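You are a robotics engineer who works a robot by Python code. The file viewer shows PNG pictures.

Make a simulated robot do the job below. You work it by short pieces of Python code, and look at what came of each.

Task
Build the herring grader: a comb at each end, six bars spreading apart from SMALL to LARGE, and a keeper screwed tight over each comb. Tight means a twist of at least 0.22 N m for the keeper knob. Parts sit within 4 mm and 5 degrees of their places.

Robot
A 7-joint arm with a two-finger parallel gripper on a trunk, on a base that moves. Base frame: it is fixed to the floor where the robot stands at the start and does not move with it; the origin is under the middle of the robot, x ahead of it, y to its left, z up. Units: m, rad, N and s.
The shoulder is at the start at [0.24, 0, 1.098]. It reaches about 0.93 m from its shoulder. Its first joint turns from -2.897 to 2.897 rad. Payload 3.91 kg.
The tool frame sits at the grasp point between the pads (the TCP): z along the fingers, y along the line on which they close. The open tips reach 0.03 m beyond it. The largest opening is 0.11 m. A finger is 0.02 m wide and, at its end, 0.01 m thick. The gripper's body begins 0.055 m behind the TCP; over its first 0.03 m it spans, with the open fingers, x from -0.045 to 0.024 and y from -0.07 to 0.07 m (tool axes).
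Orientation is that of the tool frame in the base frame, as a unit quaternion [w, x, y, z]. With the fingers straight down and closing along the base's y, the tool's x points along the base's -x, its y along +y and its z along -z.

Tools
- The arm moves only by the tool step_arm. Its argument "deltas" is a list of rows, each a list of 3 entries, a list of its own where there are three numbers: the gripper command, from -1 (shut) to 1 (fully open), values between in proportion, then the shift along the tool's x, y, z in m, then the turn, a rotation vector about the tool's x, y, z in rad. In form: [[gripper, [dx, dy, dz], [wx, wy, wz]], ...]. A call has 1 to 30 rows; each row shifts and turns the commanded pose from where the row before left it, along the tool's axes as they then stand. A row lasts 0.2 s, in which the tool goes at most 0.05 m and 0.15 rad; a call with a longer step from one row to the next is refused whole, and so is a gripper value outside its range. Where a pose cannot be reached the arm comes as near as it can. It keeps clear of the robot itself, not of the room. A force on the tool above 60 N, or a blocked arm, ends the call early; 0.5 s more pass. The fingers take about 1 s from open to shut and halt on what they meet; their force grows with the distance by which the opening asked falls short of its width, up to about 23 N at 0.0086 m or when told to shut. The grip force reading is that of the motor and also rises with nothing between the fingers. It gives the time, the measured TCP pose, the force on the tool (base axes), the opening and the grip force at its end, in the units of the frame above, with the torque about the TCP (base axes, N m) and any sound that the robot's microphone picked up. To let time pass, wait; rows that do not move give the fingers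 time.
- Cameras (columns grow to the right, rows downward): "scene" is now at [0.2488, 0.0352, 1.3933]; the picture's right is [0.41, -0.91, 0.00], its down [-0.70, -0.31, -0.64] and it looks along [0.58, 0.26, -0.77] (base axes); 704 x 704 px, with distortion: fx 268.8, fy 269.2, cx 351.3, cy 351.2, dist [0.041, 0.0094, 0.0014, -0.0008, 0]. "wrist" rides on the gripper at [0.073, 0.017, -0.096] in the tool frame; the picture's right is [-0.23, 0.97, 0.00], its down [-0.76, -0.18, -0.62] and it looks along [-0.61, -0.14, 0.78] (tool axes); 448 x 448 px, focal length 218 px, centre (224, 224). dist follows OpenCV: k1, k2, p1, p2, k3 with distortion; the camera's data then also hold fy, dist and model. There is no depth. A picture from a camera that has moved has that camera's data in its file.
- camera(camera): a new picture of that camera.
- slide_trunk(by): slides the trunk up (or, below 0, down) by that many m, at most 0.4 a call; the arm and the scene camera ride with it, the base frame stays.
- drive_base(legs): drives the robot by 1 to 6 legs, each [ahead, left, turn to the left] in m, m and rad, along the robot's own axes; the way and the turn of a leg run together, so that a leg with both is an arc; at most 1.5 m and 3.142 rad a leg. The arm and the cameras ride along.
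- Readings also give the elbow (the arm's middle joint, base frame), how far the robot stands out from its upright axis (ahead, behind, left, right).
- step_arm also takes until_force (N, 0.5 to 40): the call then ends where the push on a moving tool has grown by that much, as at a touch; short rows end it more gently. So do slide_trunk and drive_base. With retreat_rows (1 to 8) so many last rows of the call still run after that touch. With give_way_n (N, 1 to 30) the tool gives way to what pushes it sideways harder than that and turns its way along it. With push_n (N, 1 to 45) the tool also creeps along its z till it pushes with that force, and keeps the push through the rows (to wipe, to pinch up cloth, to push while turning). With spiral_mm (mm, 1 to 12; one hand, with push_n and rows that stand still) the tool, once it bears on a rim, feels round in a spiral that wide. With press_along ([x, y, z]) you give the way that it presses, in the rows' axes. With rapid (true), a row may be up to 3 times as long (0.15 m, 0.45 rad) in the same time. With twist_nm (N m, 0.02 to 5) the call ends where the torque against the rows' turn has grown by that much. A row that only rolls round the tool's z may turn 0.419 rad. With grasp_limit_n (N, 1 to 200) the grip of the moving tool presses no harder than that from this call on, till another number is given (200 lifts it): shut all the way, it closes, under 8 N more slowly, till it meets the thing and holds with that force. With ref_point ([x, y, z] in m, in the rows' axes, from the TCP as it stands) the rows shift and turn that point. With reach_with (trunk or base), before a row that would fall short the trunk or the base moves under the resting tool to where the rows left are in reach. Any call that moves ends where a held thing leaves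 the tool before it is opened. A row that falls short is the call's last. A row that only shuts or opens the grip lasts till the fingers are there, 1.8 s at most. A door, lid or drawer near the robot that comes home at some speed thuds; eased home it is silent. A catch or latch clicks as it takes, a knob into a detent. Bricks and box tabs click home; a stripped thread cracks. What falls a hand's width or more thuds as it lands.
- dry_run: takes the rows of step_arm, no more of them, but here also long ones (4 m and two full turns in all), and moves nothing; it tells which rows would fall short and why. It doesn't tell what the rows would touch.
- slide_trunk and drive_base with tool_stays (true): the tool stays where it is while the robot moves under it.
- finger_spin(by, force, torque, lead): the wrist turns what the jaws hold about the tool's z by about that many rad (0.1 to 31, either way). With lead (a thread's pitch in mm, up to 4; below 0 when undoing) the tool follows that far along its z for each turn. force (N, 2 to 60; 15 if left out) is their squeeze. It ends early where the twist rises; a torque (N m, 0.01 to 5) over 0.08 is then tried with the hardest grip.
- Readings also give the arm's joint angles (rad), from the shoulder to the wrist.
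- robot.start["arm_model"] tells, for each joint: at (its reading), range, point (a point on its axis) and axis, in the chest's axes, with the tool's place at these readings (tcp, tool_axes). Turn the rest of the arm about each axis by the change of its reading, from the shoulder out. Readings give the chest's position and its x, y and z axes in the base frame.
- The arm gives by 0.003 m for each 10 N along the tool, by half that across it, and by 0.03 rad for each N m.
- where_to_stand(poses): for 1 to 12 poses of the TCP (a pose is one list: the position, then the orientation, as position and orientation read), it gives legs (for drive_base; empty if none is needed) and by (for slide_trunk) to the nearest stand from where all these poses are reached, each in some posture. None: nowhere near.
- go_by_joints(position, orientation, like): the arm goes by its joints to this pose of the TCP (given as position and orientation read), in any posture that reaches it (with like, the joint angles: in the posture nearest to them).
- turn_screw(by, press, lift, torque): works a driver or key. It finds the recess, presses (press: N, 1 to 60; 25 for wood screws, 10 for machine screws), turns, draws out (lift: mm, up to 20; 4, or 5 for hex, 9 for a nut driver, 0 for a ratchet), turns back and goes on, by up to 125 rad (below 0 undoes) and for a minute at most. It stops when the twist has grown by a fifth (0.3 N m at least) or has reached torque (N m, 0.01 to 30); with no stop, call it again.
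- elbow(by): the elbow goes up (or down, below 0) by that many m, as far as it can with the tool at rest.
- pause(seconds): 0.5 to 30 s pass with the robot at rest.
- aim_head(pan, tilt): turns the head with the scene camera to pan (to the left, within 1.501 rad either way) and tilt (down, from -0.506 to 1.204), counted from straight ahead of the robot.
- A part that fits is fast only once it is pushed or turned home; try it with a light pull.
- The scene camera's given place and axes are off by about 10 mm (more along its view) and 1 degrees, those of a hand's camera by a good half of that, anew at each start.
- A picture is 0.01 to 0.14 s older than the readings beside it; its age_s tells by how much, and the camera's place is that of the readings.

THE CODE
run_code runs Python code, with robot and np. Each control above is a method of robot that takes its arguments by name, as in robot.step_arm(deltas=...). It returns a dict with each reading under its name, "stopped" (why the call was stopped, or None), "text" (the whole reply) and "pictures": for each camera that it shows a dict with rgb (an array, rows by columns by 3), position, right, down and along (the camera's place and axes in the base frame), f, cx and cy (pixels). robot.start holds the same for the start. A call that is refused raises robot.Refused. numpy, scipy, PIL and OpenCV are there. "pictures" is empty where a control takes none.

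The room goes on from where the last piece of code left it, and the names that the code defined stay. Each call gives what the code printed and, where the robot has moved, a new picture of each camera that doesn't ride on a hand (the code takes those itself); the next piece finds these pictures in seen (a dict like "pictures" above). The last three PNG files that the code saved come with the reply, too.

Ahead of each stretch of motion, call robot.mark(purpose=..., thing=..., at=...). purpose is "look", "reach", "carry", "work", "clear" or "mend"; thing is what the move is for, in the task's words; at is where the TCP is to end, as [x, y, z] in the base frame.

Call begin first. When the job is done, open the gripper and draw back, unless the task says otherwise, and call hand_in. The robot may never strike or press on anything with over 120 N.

Request:
begin()

```text
The code runs in /workdir/runs/start0.
clock: 0.0
position: [0.4915, -0.3325, 1.1548]
orientation: [0.0, 0.0, 1.0, 0.0]
ft_force: [0.4, -0.6, 0.5]
ft_torque: [0.02, 0.02, 0.01]
width: 0.1103
finger_force: 0.1
joint angles: [1.888, 1.843, -1.068, 1.84, 1.997, -1.957, 0.106]
elbow: [0.1591, -0.3355, 1.2096]
trunk travel left (down, up): [-0.613, 0.069]
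robot x, y, heading: [-0.0006, -0.0002, -0.0]
stands out: [0.537, 0.34, 0.34, 0.413]
chest position: [0.1392, 0.0002, 1.0985]
chest axes: [[1.0, 0.0, 0.0], [0.0, 1.0, 0.0], [0.0, 0.0, 1.0]]
head pan, tilt: [0.421, 0.878]
at 0 s; pictures: scene
```

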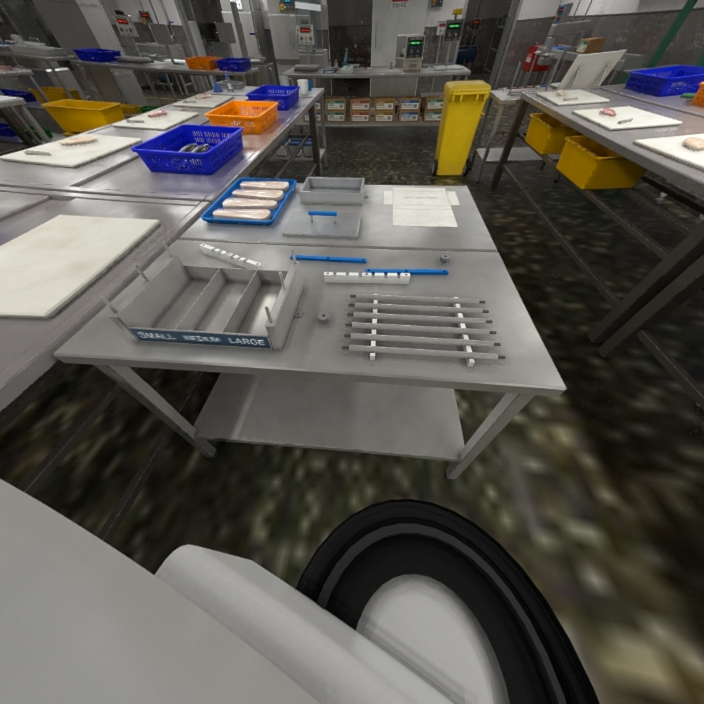

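```python
import numpy as np, cv2
from PIL import Image
s=robot.start
print({k:v for k,v in s.items() if k not in('pictures','text')})
p=s['pictures']['scene']
print({k:v for k,v in p.items() if k!='rgb'})
im=Image.fromarray(p['rgb'])
im.crop((80,220,330,380)).resize((1500,960),Image.LANCZOS).save('a.png')
im.crop((280,230,530,390)).resize((1500,960),Image.LANCZOS).save('b.png')
im.crop((180,160,500,260)).resize((1600,500),Image.LANCZOS).save('c.png')
```

```text
{'stopped': None, 'clock': 0.0, 'position': [0.4915, -0.3325, 1.1548], 'orientation': [0.0, 0.0, 1.0, 0.0], 'ft_force': [0.4, -0.6, 0.5], 'ft_torque': [0.02, 0.02, 0.01], 'width': 0.1103, 'finger_force': 0.1, 'joint angles': [1.888, 1.843, -1.068, 1.84, 1.997, -1.957, 0.106], 'elbow': [0.1591, -0.3355, 1.2096], 'trunk travel left (down, up)': [-0.613, 0.069], 'robot x, y, heading': [-0.0006, -0.0002, -0.0], 'stands out': [0.537, 0.34, 0.34, 0.413], 'chest position': [0.1392, 0.0002, 1.0985], 'chest axes': [[1.0, 0.0, 0.0], [0.0, 1.0, 0.0], [0.0, 0.0, 1.0]], 'head pan, tilt': [0.421, 0.878], 'arm_model': {'at': [1.88897, 1.84377, -1.06762, 1.8401, 1.99718, -1.95582, 0.10629], 'range': [[-2.86234, 2.86234], [-1.15192, 2.16421], [-2.56563, 2.56563], [0.03491, 2.56563], [-2.86234, 2.86234], [-2.00713, 2.00713], [-3.00197, 3.00197]], 'point': [[0.1, 0.0, 0.1], [0.1, 0.0, 0.0], [0.0675, -0.0988, 0.0291], [0.0223, -0.3346, 0.1135], [0.1264, -0.3558, 0.1703], [0.352, -0.3318, 0.2623], [0.352, -0.3318, 0.1923]], 'axis': [[0.0, 0.0, -1.0], [-0.9498, 0.3128, 0.0], [-0.3012, -0.9146, 0.2696], [-0.3841, 0.3752, 0.8436], [0.9215, 0.0981, 0.3759], [0.1058, -0.9944, 0.0002], [0.0002, -0.0001, -1.0]], 'slides': [False, False, False, False, False, False, False], 'tcp': [0.3521, -0.3318, 0.0573], 'tool_axes': [[-1.0, 0.0003, -0.0002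], [0.0003, 1.0, -0.0001], [0.0002, -0.0001, -1.0]]}}
{'position': array([0.2488, 0.0352, 1.3933]), 'right': array([ 0.4081, -0.9129,  0.    ]), 'down': array([-0.7028, -0.3142, -0.6383]), 'along': array([ 0.5827,  0.2605, -0.7698]), 'f': 268.8, 'cx': 351.3, 'cy': 351.2, 'fy': 269.2, 'dist': array([ 0.041 ,  0.0094,  0.0014, -0.0008,  0.    ]), 'model': 'radial', 'age_s': 0.1}
at 0 s; pictures: a.png, b.png, c.png
```

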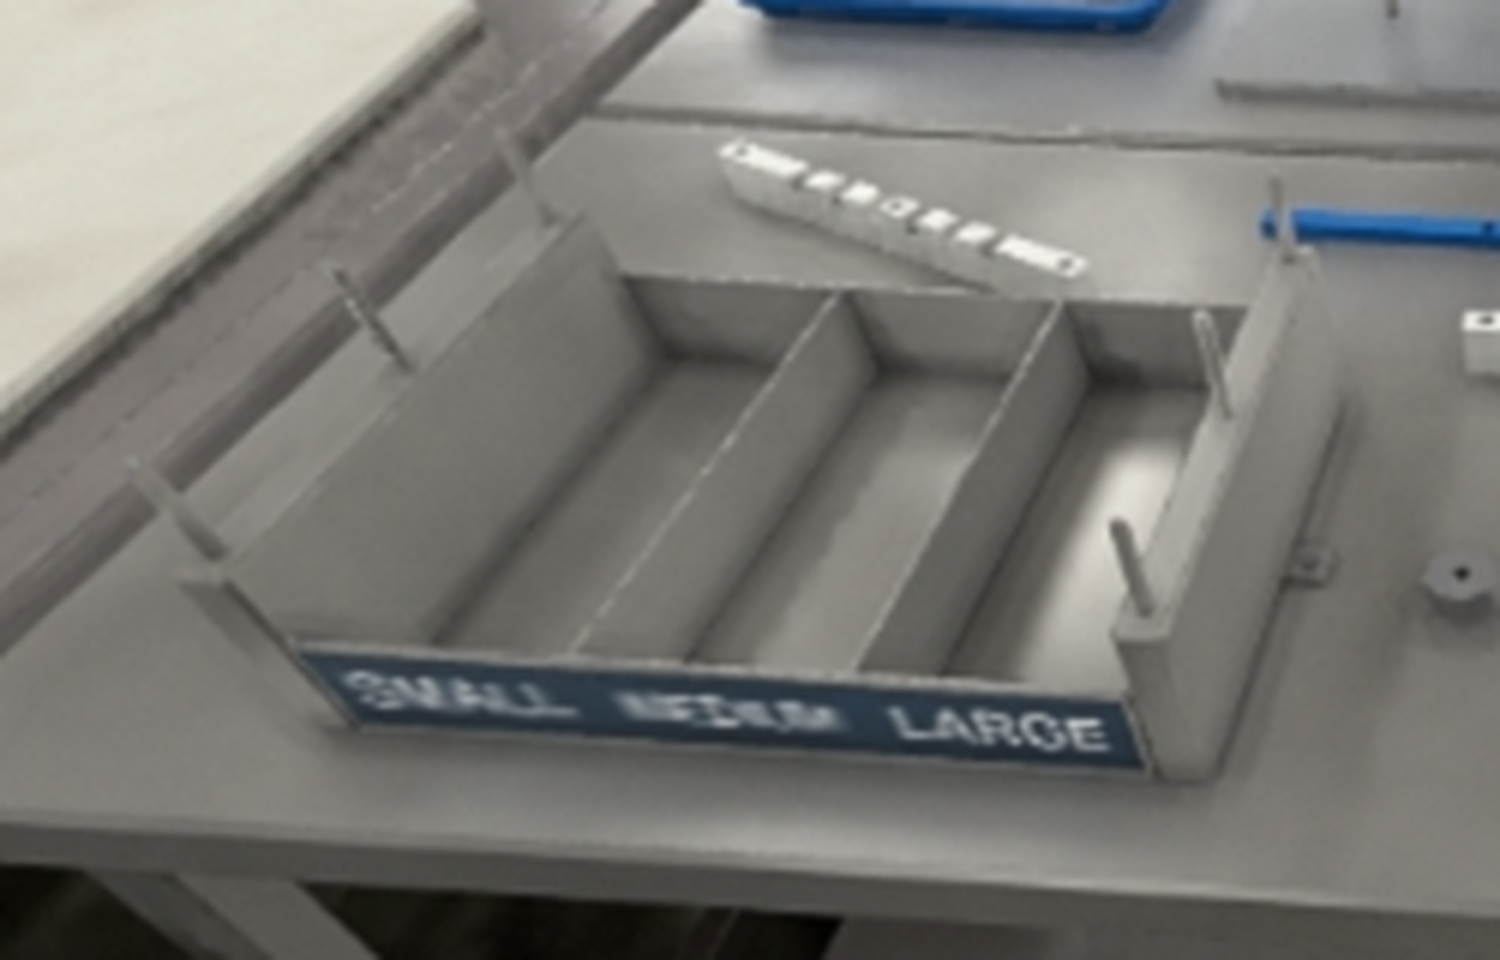

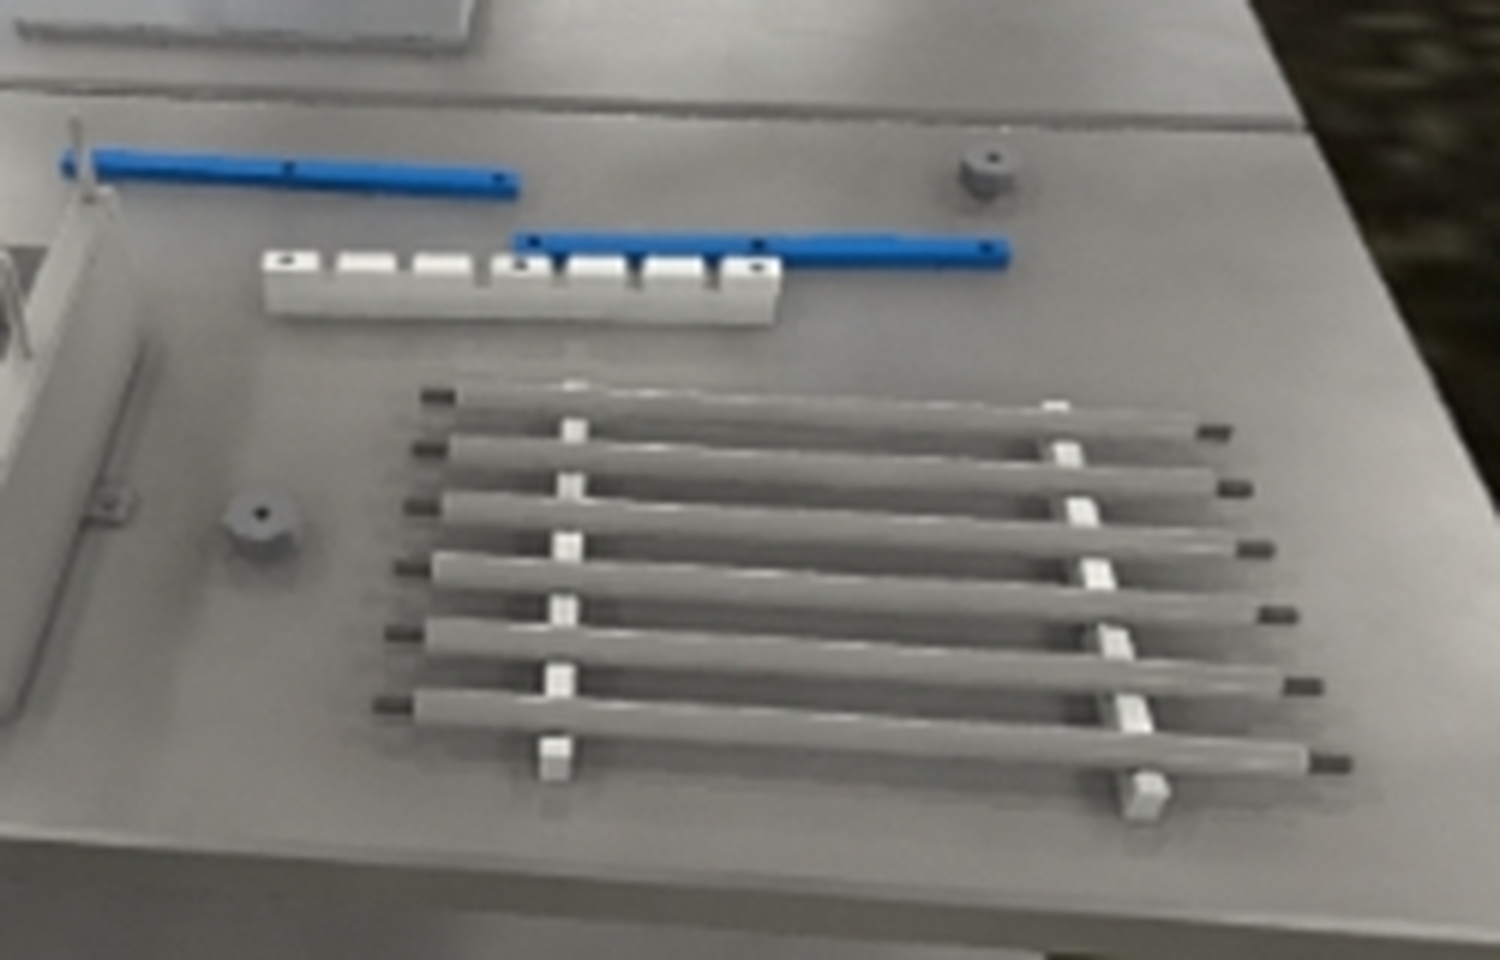

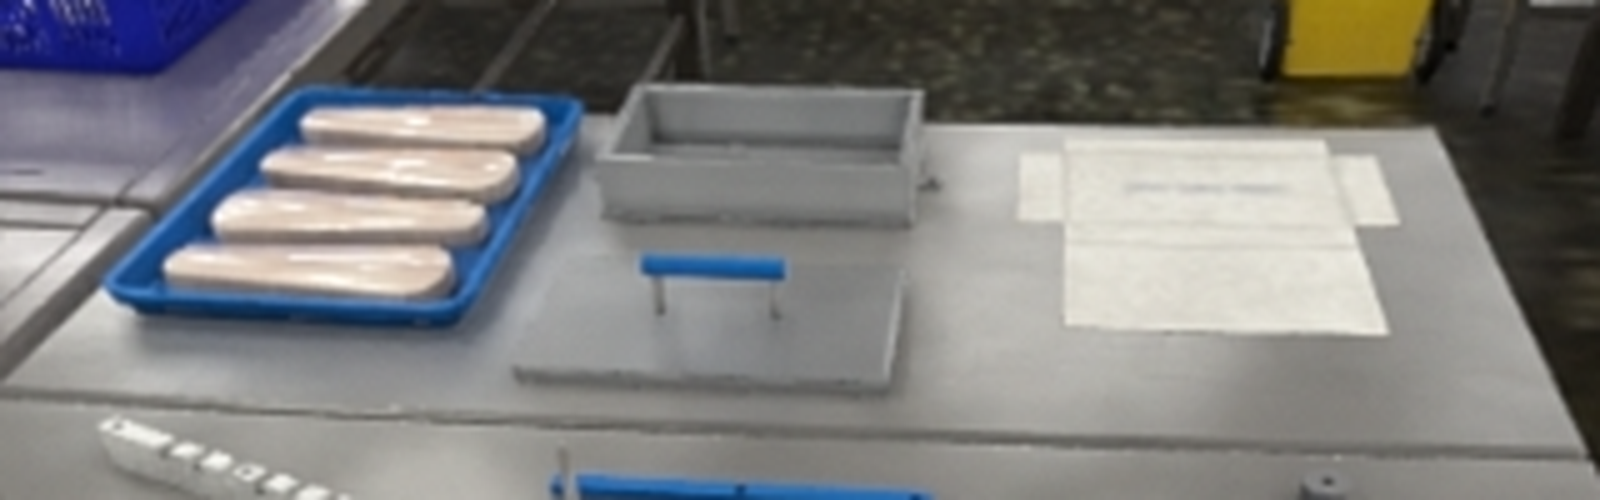

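```python
from scipy.spatial.transform import Rotation as Rot
def q2R(q): return Rot.from_quat([q[1],q[2],q[3],q[0]]).as_matrix()
def R2q(R):
    q=Rot.from_matrix(R).as_quat(); return [q[3],q[0],q[1],q[2]]
def Kmat(p): return np.array([[p['f'],0,p['cx']],[0,p.get('fy',p['f']),p['cy']],[0,0,1.]])
def camR(p): return np.stack([p['right'],p['down'],p['along']],1)
def ray(p,u,v):
    d=p.get('dist',None)
    n=cv2.undistortPoints(np.array([[[u,v]]],float),Kmat(p),None if d is None else np.array(d,float))[0,0]
    r=camR(p)@np.array([n[0],n[1],1.]); return r/np.linalg.norm(r)
def onz(p,u,v,z):
    r=ray(p,u,v); o=np.array(p['position']); return o+r*(z-o[2])/r[2]
def proj(p,X):
    X=np.atleast_2d(np.array(X,float)); c=(X-p['position'])@camR(p)
    d=p.get('dist',None)
    uv,_=cv2.projectPoints(c,np.zeros(3),np.zeros(3),Kmat(p),np.zeros(5) if d is None else np.array(d,float))
    return uv[:,0]
def snap(cam,n=1):
    ps=[robot.camera(camera=cam)['pictures'][cam] for i in range(n)]
    p=dict(ps[-1]); p['rgb']=np.mean([q['rgb'].astype(float) for q in ps],0).round().astype(np.uint8); return p
def crop(p,box,sc,name,gain=1.0,grid=10):
    from PIL import ImageDraw
    x0,y0,x1,y1=box
    a=p['rgb'][y0:y1,x0:x1].astype(float)
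    a=np.clip(a*gain,0,255).astype(np.uint8)
    a=cv2.resize(a,None,fx=sc,fy=sc,interpolation=cv2.INTER_CUBIC)
    im=Image.fromarray(a); d=ImageDraw.Draw(im)
    if grid:
        for x in range((x0//grid+1)*grid,x1,grid):
            X=(x-x0+.5)*sc; d.line([X,0,X,8],fill=(255,255,0)); d.text((X+2,8),str(x),fill=(255,255,0))
        for y in range((y0//grid+1)*grid,y1,grid):
            Y=(y-y0+.5)*sc; d.line([0,Y,8,Y],fill=(255,255,0)); d.text((10,Y-5),str(y),fill=(255,255,0))
    im.save(name); return im
S0=snap('scene',6); W0=snap('wrist',2)
print({k:v for k,v in W0.items() if k!='rgb'})
crop(W0,(0,0,448,448),2,'a.png',grid=50)
for z in (0.75,0.8,0.85,0.9):
    print(z,[onz(S0,*uv,z).round(3) for uv in [(55,355),(567,389),(497,251),(177,240)]])
```

```text
{'position': array([ 0.4205, -0.3151,  1.2513]), 'right': array([ 2.267e-01,  9.740e-01, -4.000e-04]), 'down': array([ 0.7623, -0.1772,  0.6224]), 'along': array([ 0.6062, -0.1414, -0.7827]), 'f': 217.5, 'cx': 224.0, 'cy': 224.0, 'age_s': 0.112}
0.75 [array([0.372, 1.035, 0.75 ]), array([ 0.854, -0.336,  0.75 ]), array([ 1.519, -0.098,  0.75 ]), array([1.013, 1.246, 0.75 ])]
0.8 [array([0.363, 0.957, 0.8  ]), array([ 0.807, -0.308,  0.8  ]), array([ 1.42 , -0.088,  0.8  ]), array([0.953, 1.151, 0.8  ])]
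0.85 [array([0.353, 0.879, 0.85 ]), array([ 0.76 , -0.279,  0.85 ]), array([ 1.322, -0.078,  0.85 ]), array([0.894, 1.057, 0.85 ])]
0.9 [array([0.343, 0.802, 0.9  ]), array([ 0.713, -0.25 ,  0.9  ]), array([ 1.223, -0.067,  0.9  ]), array([0.835, 0.963, 0.9  ])]
at 0 s; pictures: a.png
```

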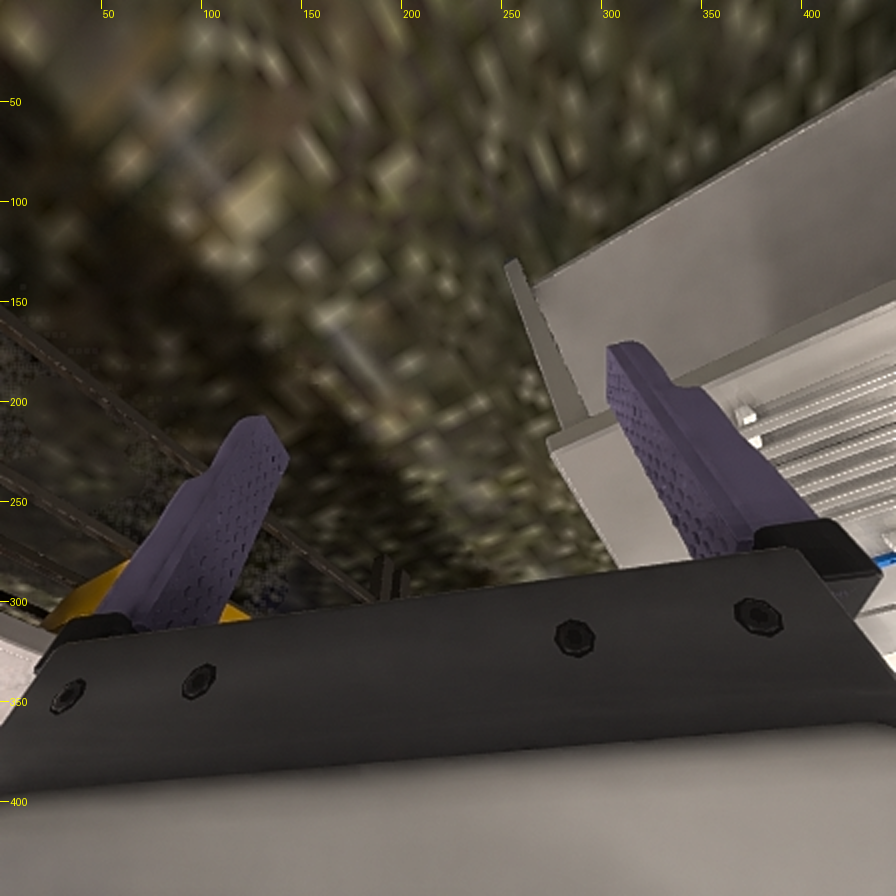

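```python
def tri(obs):
    A=np.zeros((3,3));b=np.zeros(3);rs=[]
    for p,u,v in obs:
        r=ray(p,u,v);M=np.eye(3)-np.outer(r,r);A+=M;b+=M@p['position'];rs.append((M,np.array(p['position'])))
    X=np.linalg.solve(A,b); return X,[np.linalg.norm(M@(X-o)) for M,o in rs]
crop(W0,(240,110,448,300),6,'a.png',grid=10)
crop(S0,(430,330,590,490),7,'b.png',grid=10)
print(tri([(S0,566,389),(W0,275,226)]))
```

```text
(array([ 0.75411006, -0.27235241,  0.85874087]), [np.float64(0.002304927825241977), np.float64(0.002304927825242101)])
at 0 s; pictures: a.png, b.png
```

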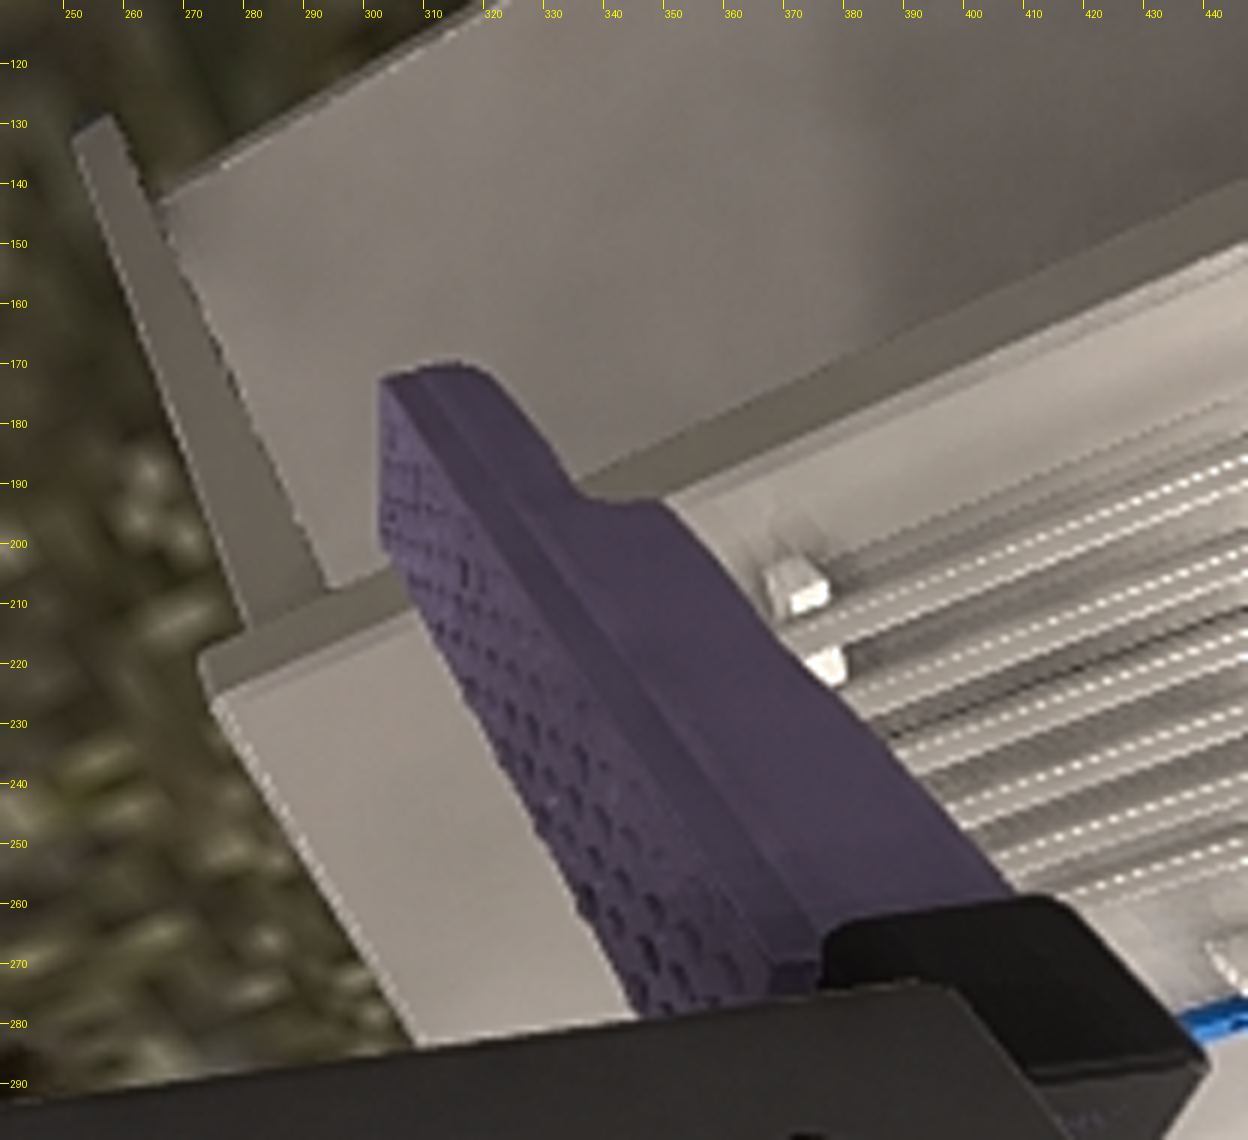

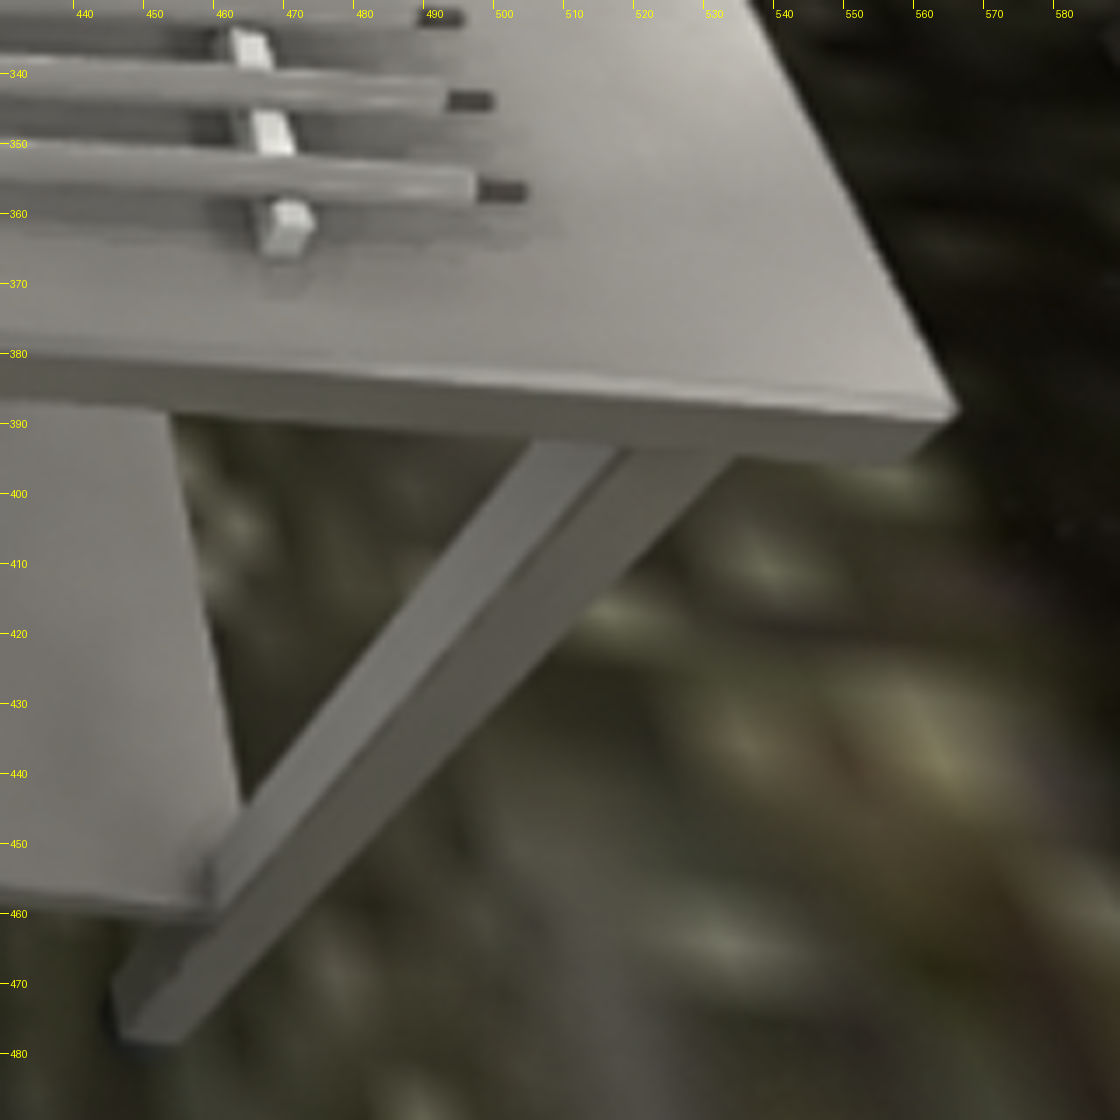

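```python
ZT=0.86
from PIL import ImageDraw
def ortho(p,z,o,ex,ey,w,h,res,name=None,grid=0.05):
    # image right = ex , up = ey ; o = centre
    W=int(w/res);H=int(h/res)
    a=(np.arange(W)-W/2+.5)*res;b=-(np.arange(H)-H/2+.5)*res
    A,B=np.meshgrid(a,b)
    X=np.array([o[0],o[1],z])+A[...,None]*np.array([ex[0],ex[1],0])+B[...,None]*np.array([ey[0],ey[1],0])
    c=(X-p['position'])@camR(p)
    x=c[...,0]/c[...,2];y=c[...,1]/c[...,2]
    d=p.get('dist',None)
    if d is not None:
        r2=x*x+y*y;k=1+d[0]*r2+d[1]*r2*r2
        x,y=x*k+2*d[2]*x*y+d[3]*(r2+2*x*x),y*k+d[2]*(r2+2*y*y)+2*d[3]*x*y
    u=x*p['f']+p['cx'];v=y*p.get('fy',p['f'])+p['cy']
    u[c[...,2]<0.005]=-100
    img=cv2.remap(p['rgb'],u.astype(np.float32),v.astype(np.float32),cv2.INTER_CUBIC)
    im=Image.fromarray(img)
    if name:
        dr=ImageDraw.Draw(im)
        for k in range(-int(w/2/grid),int(w/2/grid)+1):
            X=W/2+k*grid/res; dr.line([X,0,X,10],fill=(255,255,0)); dr.text((X+2,10),'%g'%round(k*grid*1000),fill=(255,255,0))
        for k in range(-int(h/2/grid),int(h/2/grid)+1):
            Y=H/2-k*grid/res; dr.line([0,Y,10,Y],fill=(255,255,0)); dr.text((12,Y-5),'%g'%round(k*grid*1000),fill=(255,255,0))
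        im.save(name)
    return img
A=onz(S0,55,355,ZT);B=onz(S0,566,388.5,ZT)
e=(B-A);print(A,B,np.linalg.norm(e));e/=np.linalg.norm(e);n=np.array([-e[1],e[0],0]);print(e,n,np.degrees(np.arctan2(n[1],n[0])))
ortho(S0,ZT,(A+B)/2+n*0.3,e,n,1.4,0.8,0.001,'a.png')
print((A+B)/2+n*.3)
for nm,uv,h in [('frameFL',(136,341),0),('frameFR',(282,349),0),('knob1',(323.5,316.5),.02),('knob2',(445,256.5),.02),('comb2 mid',(366.5,274),.03),('comb1 mid',(229.5,254.5),.03),('keep1',(328,258),.01),('keep2',(406.5,270.5),.01),('bar6L',(342,347.5),.02),('bar6R',(505,357),.02),('bar1L',(350,296),.02),('bar1R',(485,302),.02)]:
    print(nm,onz(S0,*uv,ZT+h).round(3))
```

```text
[0.35113904 0.86374126 0.86      ] [ 0.75124865 -0.27104227  0.86      ] 1.2032544847378004
[ 0.33252285 -0.9430952   0.        ] [0.9430952  0.33252285 0.        ] 19.421973898030544
[0.83412241 0.39610635 0.86      ]
frameFL [0.457 0.738 0.86 ]
frameFR [0.586 0.382 0.86 ]
knob1 [0.72 0.33 0.88]
knob2 [1.158 0.086 0.88 ]
comb2 mid [0.94  0.291 0.89 ]
comb1 mid [0.851 0.757 0.89 ]
keep1 [1.001 0.461 0.87 ]
keep2 [1.04  0.187 0.87 ]
bar6L [0.639 0.235 0.88 ]
bar6R [ 0.772 -0.136  0.88 ]
bar1L [0.831 0.3   0.88 ]
bar1R [ 0.964 -0.068  0.88 ]
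at 0 s; pictures: a.png
```

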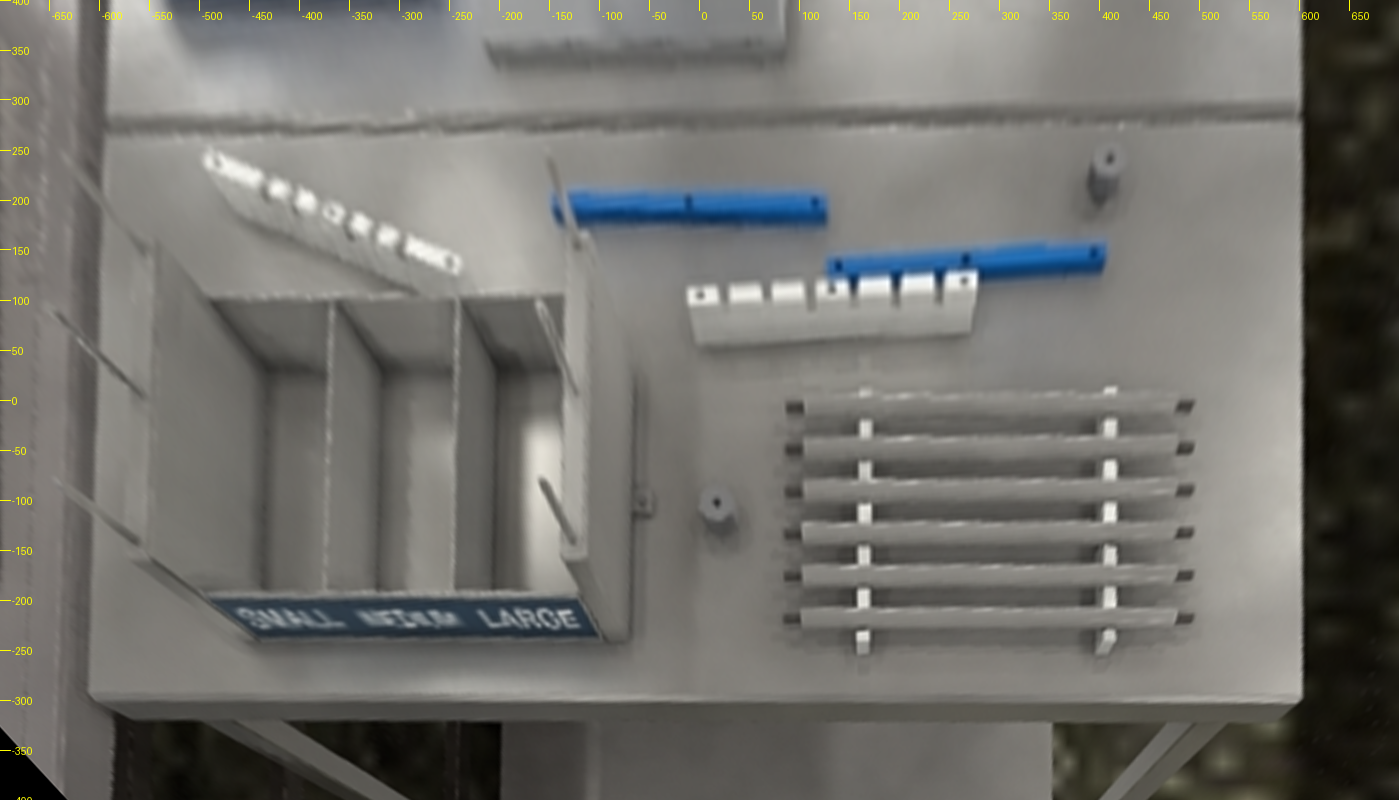

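```python
F0=(A+B)/2; E=e.copy(); N=n.copy(); PSI=np.arctan2(N[1],N[0])
def T(r,d,z): 
    x=F0+E*r+N*d; x[2]=z; return x
def toT(X): X=np.array(X); return np.array([(X-F0)@E,(X-F0)@N,X[2]])
def Rdown(phi): return np.array([[np.cos(phi),np.sin(phi),0],[np.sin(phi),-np.cos(phi),0],[0,0,-1.]])
def pose(X,phi): return [float(v) for v in X]+[float(v) for v in R2q(Rdown(phi))]
D=np.radians
P={'c1':pose(T(-.33,.43,.90),PSI+D(70)),'c2':pose(T(.125,.37,.90),PSI+D(90)),'k1':pose(T(-.01,.48,.89),PSI+D(90)),'k2':pose(T(.265,.42,.89),PSI+D(90)),
'n1':pose(T(.02,.17,.89),PSI+D(180)),'n2':pose(T(.39,.50,.89),PSI+D(180)),'b6':pose(T(.275,.07,.91),PSI+D(90)),'b1':pose(T(.275,.27,.91),PSI+D(90)),
'fl':pose(T(-.45,.195,1.07),PSI+D(180)),'fr':pose(T(-.08,.195,1.07),PSI+D(180)),'fm':pose(T(-.27,.12,1.0),PSI+D(90))}
for keys in (list(P),[k for k in P if k!='n2'],['c1','fl']):
    r=robot.where_to_stand(poses=[P[k] for k in keys]); print(r['text'])
print(toT([0,0,0]))
crop(S0,(90,235,210,355),9,'a.png');crop(S0,(225,235,345,355),9,'b.png')
```

```text
legs: None
by: None
legs: [[0.225, 0.3, 0.0]]
by: -0.1
legs: [[0.225, 0.3, 0.0]]
by: 0.0
[ 0.09620124 -0.61837125  0.        ]
at 0 s; pictures: scene, a.png, b.png
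```

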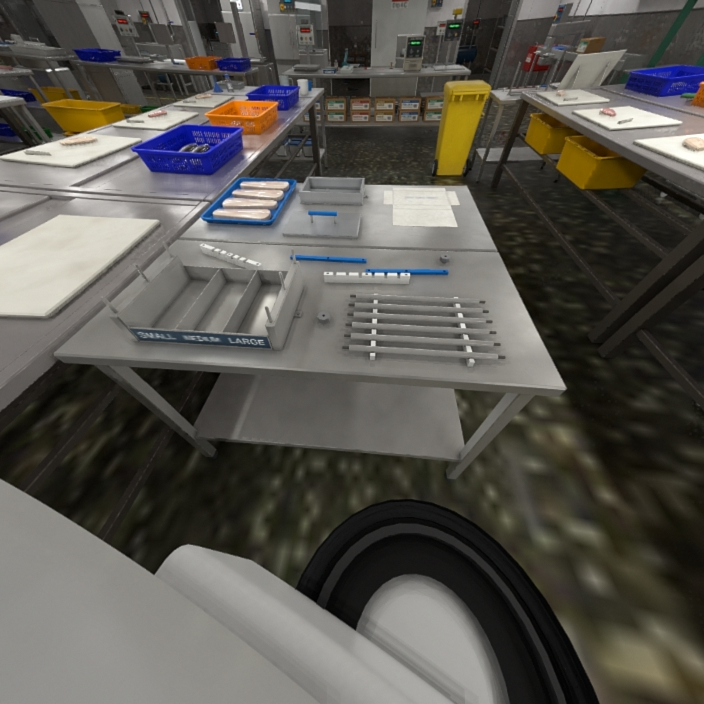

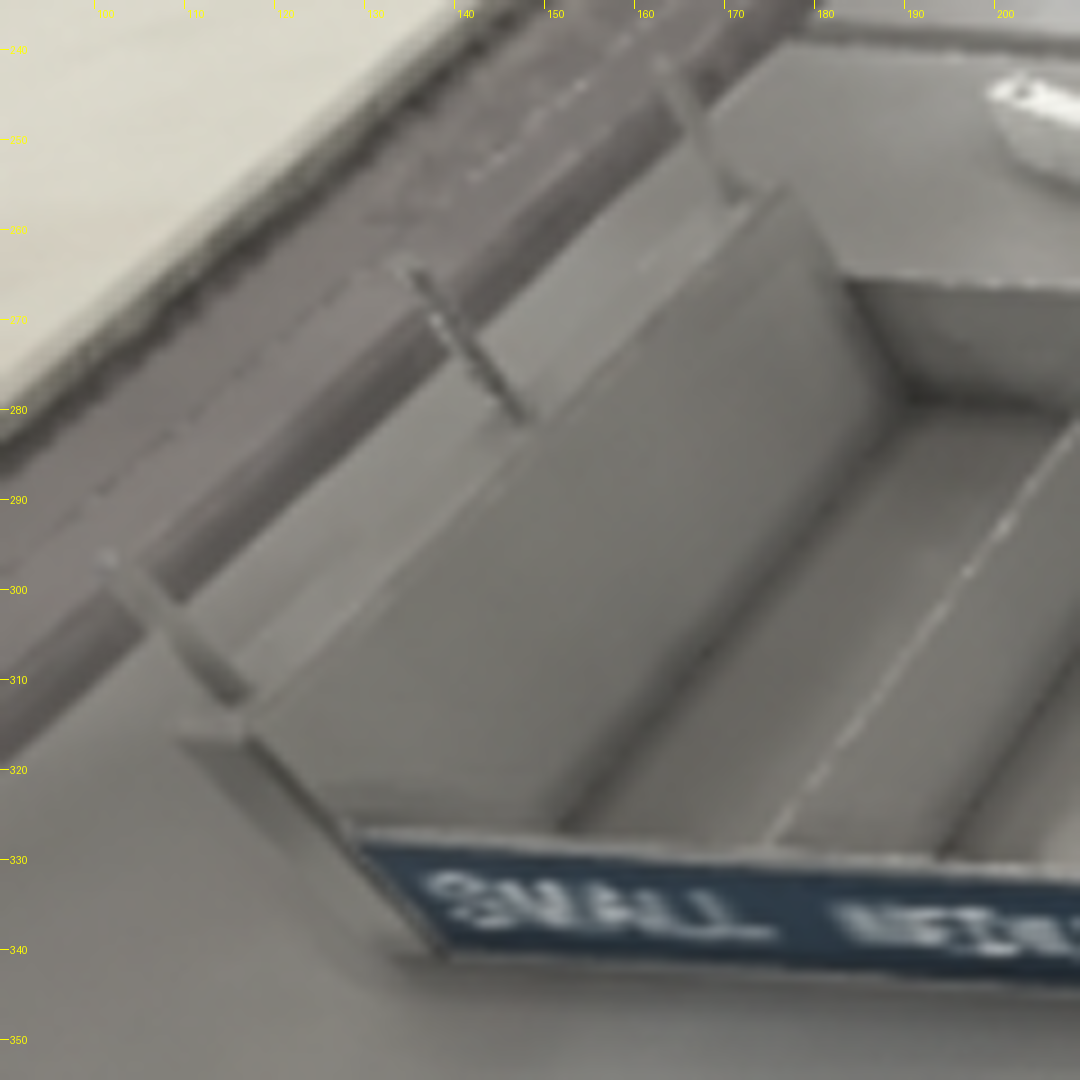

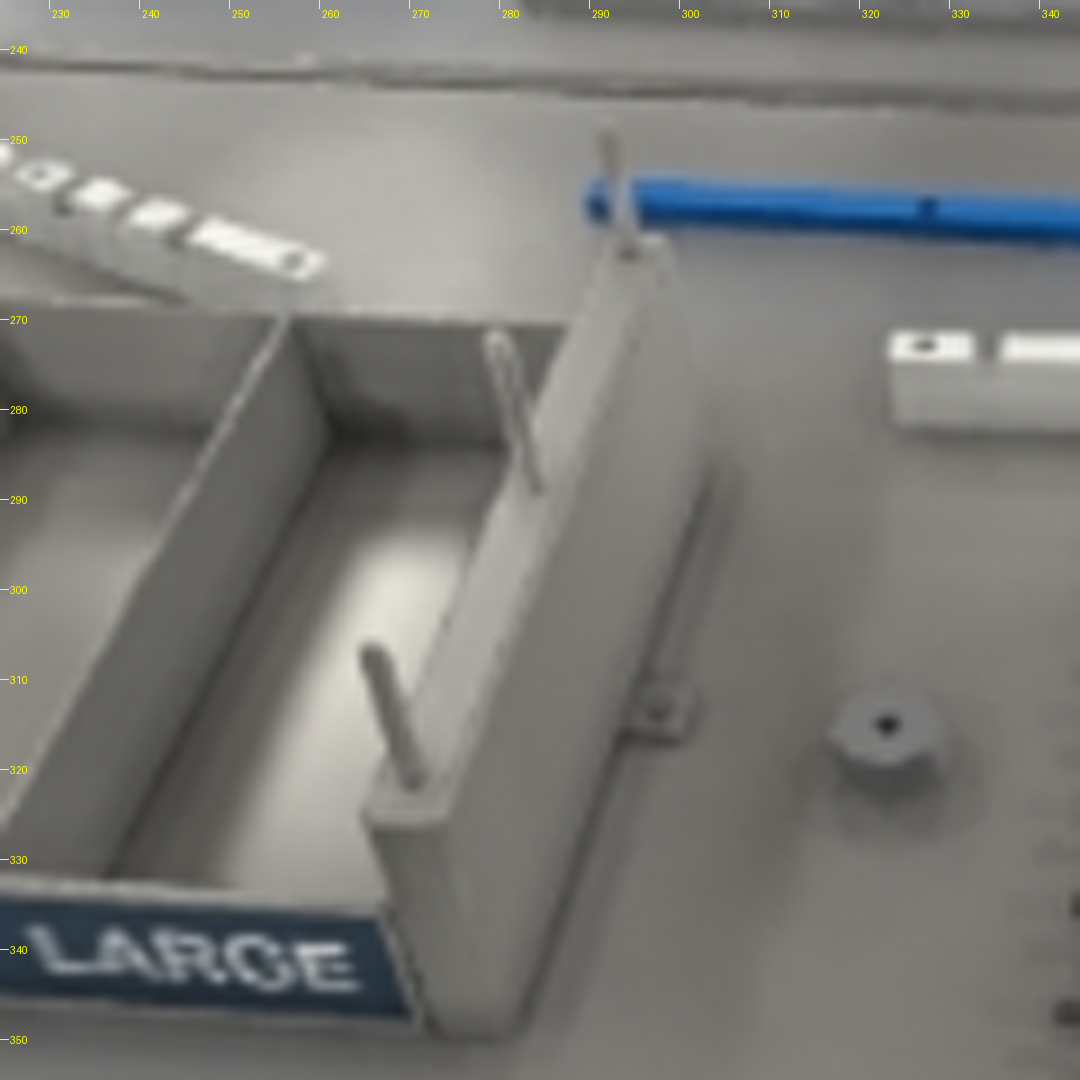

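```python
print('leg',toT(onz(S0,450,478,0)),toT(onz(S0,208,456,0)))
for z in (0.15,0.2,0.25): print('shelf',toT(onz(S0,458,459,z)))
am=s['arm_model']; AT=np.array(am['at']);PT=np.array(am['point']);AX=np.array(am['axis']);AX/=np.linalg.norm(AX,axis=1)[:,None];RG=np.array(am['range'])
def fk(q):
    R=np.eye(3);t=np.zeros(3);pts=[];axs=[]
    for i in range(7):
        pts.append(R@PT[i]+t);axs.append(R@AX[i])
        Ri=Rot.from_rotvec(AX[i]*(q[i]-AT[i])).as_matrix();ti=PT[i]-Ri@PT[i]
        t=R@ti+t;R=R@Ri
    return R@np.array(am['tcp'])+t,R@np.array(am['tool_axes']).T,np.array(pts),np.array(axs)
def ik(Xc,Rc,q0,it=100):
    q=np.array(q0,float)
    for k in range(it):
        x,R,pts,axs=fk(q);err=np.r_[Xc-x,0.3*Rot.from_matrix(Rc@R.T).as_rotvec()]
        if np.linalg.norm(err)<1e-4:break
        J=np.vstack([np.cross(axs,x-pts).T,0.3*axs.T])
        dq=J.T@np.linalg.solve(J@J.T+1e-4*np.eye(6),err);dq*=min(1,0.2/np.abs(dq).max())
        q=np.clip(q+dq,RG[:,0],RG[:,1])
    return q,np.linalg.norm(err),pts
for (rb,db) in [(-0.03,-0.37)]:
  base=T(rb,db,0);Rb=Rot.from_euler('z',PSI).as_matrix();ch=base+Rb@np.array([.14,0,1.0985])
  print(base)
  for k,v in P.items():
    q,er,pts=ik(Rb.T@(np.array(v[:3])-ch),Rb.T@q2R(v[3:]),AT,200)
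    print(k,q.round(2),round(er,4),'elbow',toT(ch+Rb@pts[3]).round(2))
```

```text
leg [0.58717453 0.0336639  0.        ] [-0.60849919  0.04270247  0.        ]
shelf [0.58772488 0.07260516 0.15      ]
shelf [0.56995005 0.05472413 0.2       ]
shelf [0.55217522 0.03684311 0.25      ]
[0.19227294 0.2016089  0.        ]
c1 [ 0.02  1.9  -2.08  1.19  2.09 -1.26  2.92] 0.0 elbow [-0.05  0.22  1.2 ]
c2 [ 1.14  1.8  -1.75  1.72  1.77 -1.36  2.11] 0.0 elbow [0.28 0.05 1.17]
k1 [ 0.67  1.77 -1.84  1.33  1.83 -1.36  2.18] 0.0 elbow [0.16 0.17 1.16]
k2 [ 1.11  1.67 -1.72  1.26  1.71 -1.46  1.7 ] 0.0 elbow [0.28 0.06 1.13]
n1 [ 1.39  1.72 -1.63  2.47  1.61 -1.42  1.07] 0.0 elbow [ 0.31 -0.03  1.15]
n2 [ 0.77  1.57 -1.59  0.36  1.59 -1.53 -0.41] 0.0296 elbow [0.16 0.17 1.1 ]
b6 [ 2.13  1.72 -1.59  2.28  1.67 -1.46  1.71] 0.0 elbow [ 0.29 -0.29  1.15]
b1 [ 1.55  1.74 -1.67  1.8   1.72 -1.44  1.81] 0.0 elbow [ 0.32 -0.09  1.16]
fl [-0.08  2.16 -1.71  1.57  2.17 -1.46  1.57] 0.0001 elbow [-0.09  0.17  1.3 ]
fr [ 1.19  2.16 -1.25  2.25  2.22 -1.42  1.11] 0.0001 elbow [0.23 0.01 1.31]
fm [ 0.51  2.16 -1.54  2.3   2.18 -1.11  3.  ] 0.0855 elbow [0.08 0.15 1.3 ]
at 0 s; pictures: none, as the robot has not moved
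```

```python
def leg_to(xy,head,cur):
    x,y,h=cur; th=head-h; d=np.array([[np.cos(h),np.sin(h)],[-np.sin(h),np.cos(h)]])@(np.array(xy[:2])-[x,y])
    if abs(th)>1e-4:
        V=np.array([[np.sin(th),-(1-np.cos(th))],[1-np.cos(th),np.sin(th)]])/th; d=np.linalg.solve(V,d)
    return [float(d[0]),float(d[1]),float(th)]
lg=leg_to(T(-0.03,-0.375,0),PSI,s['robot x, y, heading']);print(lg)
robot.mark(purpose='reach',thing='the grader parts on the table',at=[float(v) for v in T(0.30,0.115,1.155)])
r=robot.drive_base(legs=[lg]);print(r['text'])
r=robot.aim_head(pan=0.1,tilt=1.0);print(r['text'])
ST=r
S1=snap('scene',6);W1=snap('wrist',4)
print(toT(r['position']),toT(r['robot x, y, heading']))
crop(W1,(0,0,448,448),2,'a.png',grid=50)
```

```text
[0.22027483811896617, 0.16633554358514074, 0.3389773917570304]
clock: 2.2
position: [0.7666, 0.047, 1.1565]
orientation: [0.001, -0.168, 0.986, 0.0]
ft_force: [-1.2, 0.1, -0.2]
ft_torque: [-0.03, 0.01, -0.03]
width: 0.1103
finger_force: 0.1
joint angles: [1.888, 1.843, -1.068, 1.84, 1.997, -1.957, 0.106]
elbow: [0.4573, -0.0654, 1.2118]
trunk travel left (down, up): [-0.613, 0.069]
robot x, y, heading: [0.194, 0.1949, 0.343]
stands out: [0.537, 0.34, 0.34, 0.413]
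chest position: [0.3252, 0.2444, 1.0983]
chest axes: [[0.9434, 0.3317, -0.0004], [-0.3317, 0.9434, -0.0003], [0.0003, 0.0004, 1.0]]
head pan, tilt: [0.421, 0.878]
clock: 3.5
position: [0.7667, 0.0471, 1.1566]
orientation: [0.001, -0.168, 0.986, 0.0]
ft_force: [0.0, 0.8, 0.3]
ft_torque: [0.0, 0.04, 0.0]
width: 0.1103
finger_force: 0.1
joint angles: [1.888, 1.843, -1.068, 1.84, 1.997, -1.957, 0.106]
elbow: [0.46, -0.0621, 1.2128]
trunk travel left (down, up): [-0.613, 0.069]
robot x, y, heading: [0.1943, 0.1953, 0.343]
stands out: [0.537, 0.34, 0.34, 0.413]
chest position: [0.3253, 0.2445, 1.0984]
chest axes: [[0.9433, 0.3318, 0.0], [-0.3318, 0.9433, 0.0], [0.0, 0.0, 1.0]]
head pan, tilt: [0.099, 1.002]
[0.30672672 0.12036167 1.1566    ] [-0.02337607 -0.37018614  0.343     ]
at 3 s; pictures: scene, a.png
```

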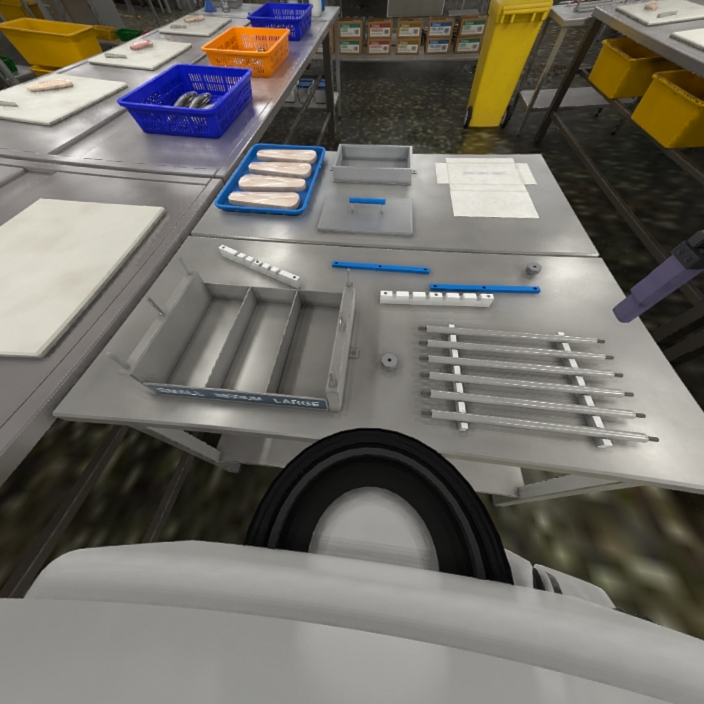

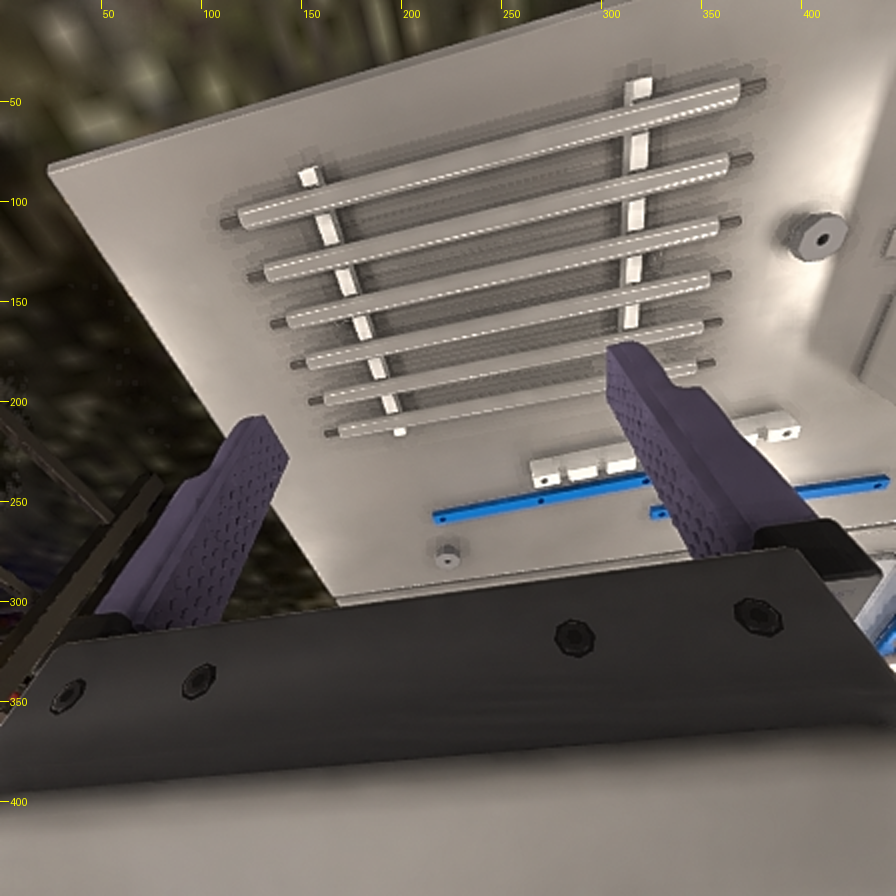

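```python
print({k:v for k,v in S1.items() if k!='rgb'});print({k:v for k,v in W1.items() if k!='rgb'})
crop(S1,(95,235,245,405),8,'a.png');crop(S1,(235,235,405,415),7,'b.png');crop(S1,(370,250,550,345),8,'c.png')
```

```text
{'position': array([0.4237, 0.287 , 1.3833]), 'right': array([ 0.4244, -0.9055,  0.    ]), 'down': array([-0.7625, -0.3573, -0.5394]), 'along': array([ 0.4884,  0.2289, -0.8421]), 'f': 268.8, 'cx': 351.3, 'cy': 351.2, 'fy': 269.2, 'dist': array([ 0.041 ,  0.0094,  0.0014, -0.0008,  0.    ]), 'model': 'radial', 'age_s': 0.089}
{'position': array([0.6934, 0.0394, 1.2494]), 'right': array([-1.098e-01,  9.940e-01, -6.000e-04]), 'down': array([0.7771, 0.0861, 0.6234]), 'along': array([ 0.6197,  0.0679, -0.7819]), 'f': 217.5, 'cx': 224.0, 'cy': 224.0, 'age_s': 0.101}
at 3 s; pictures: a.png, b.png, c.png
```

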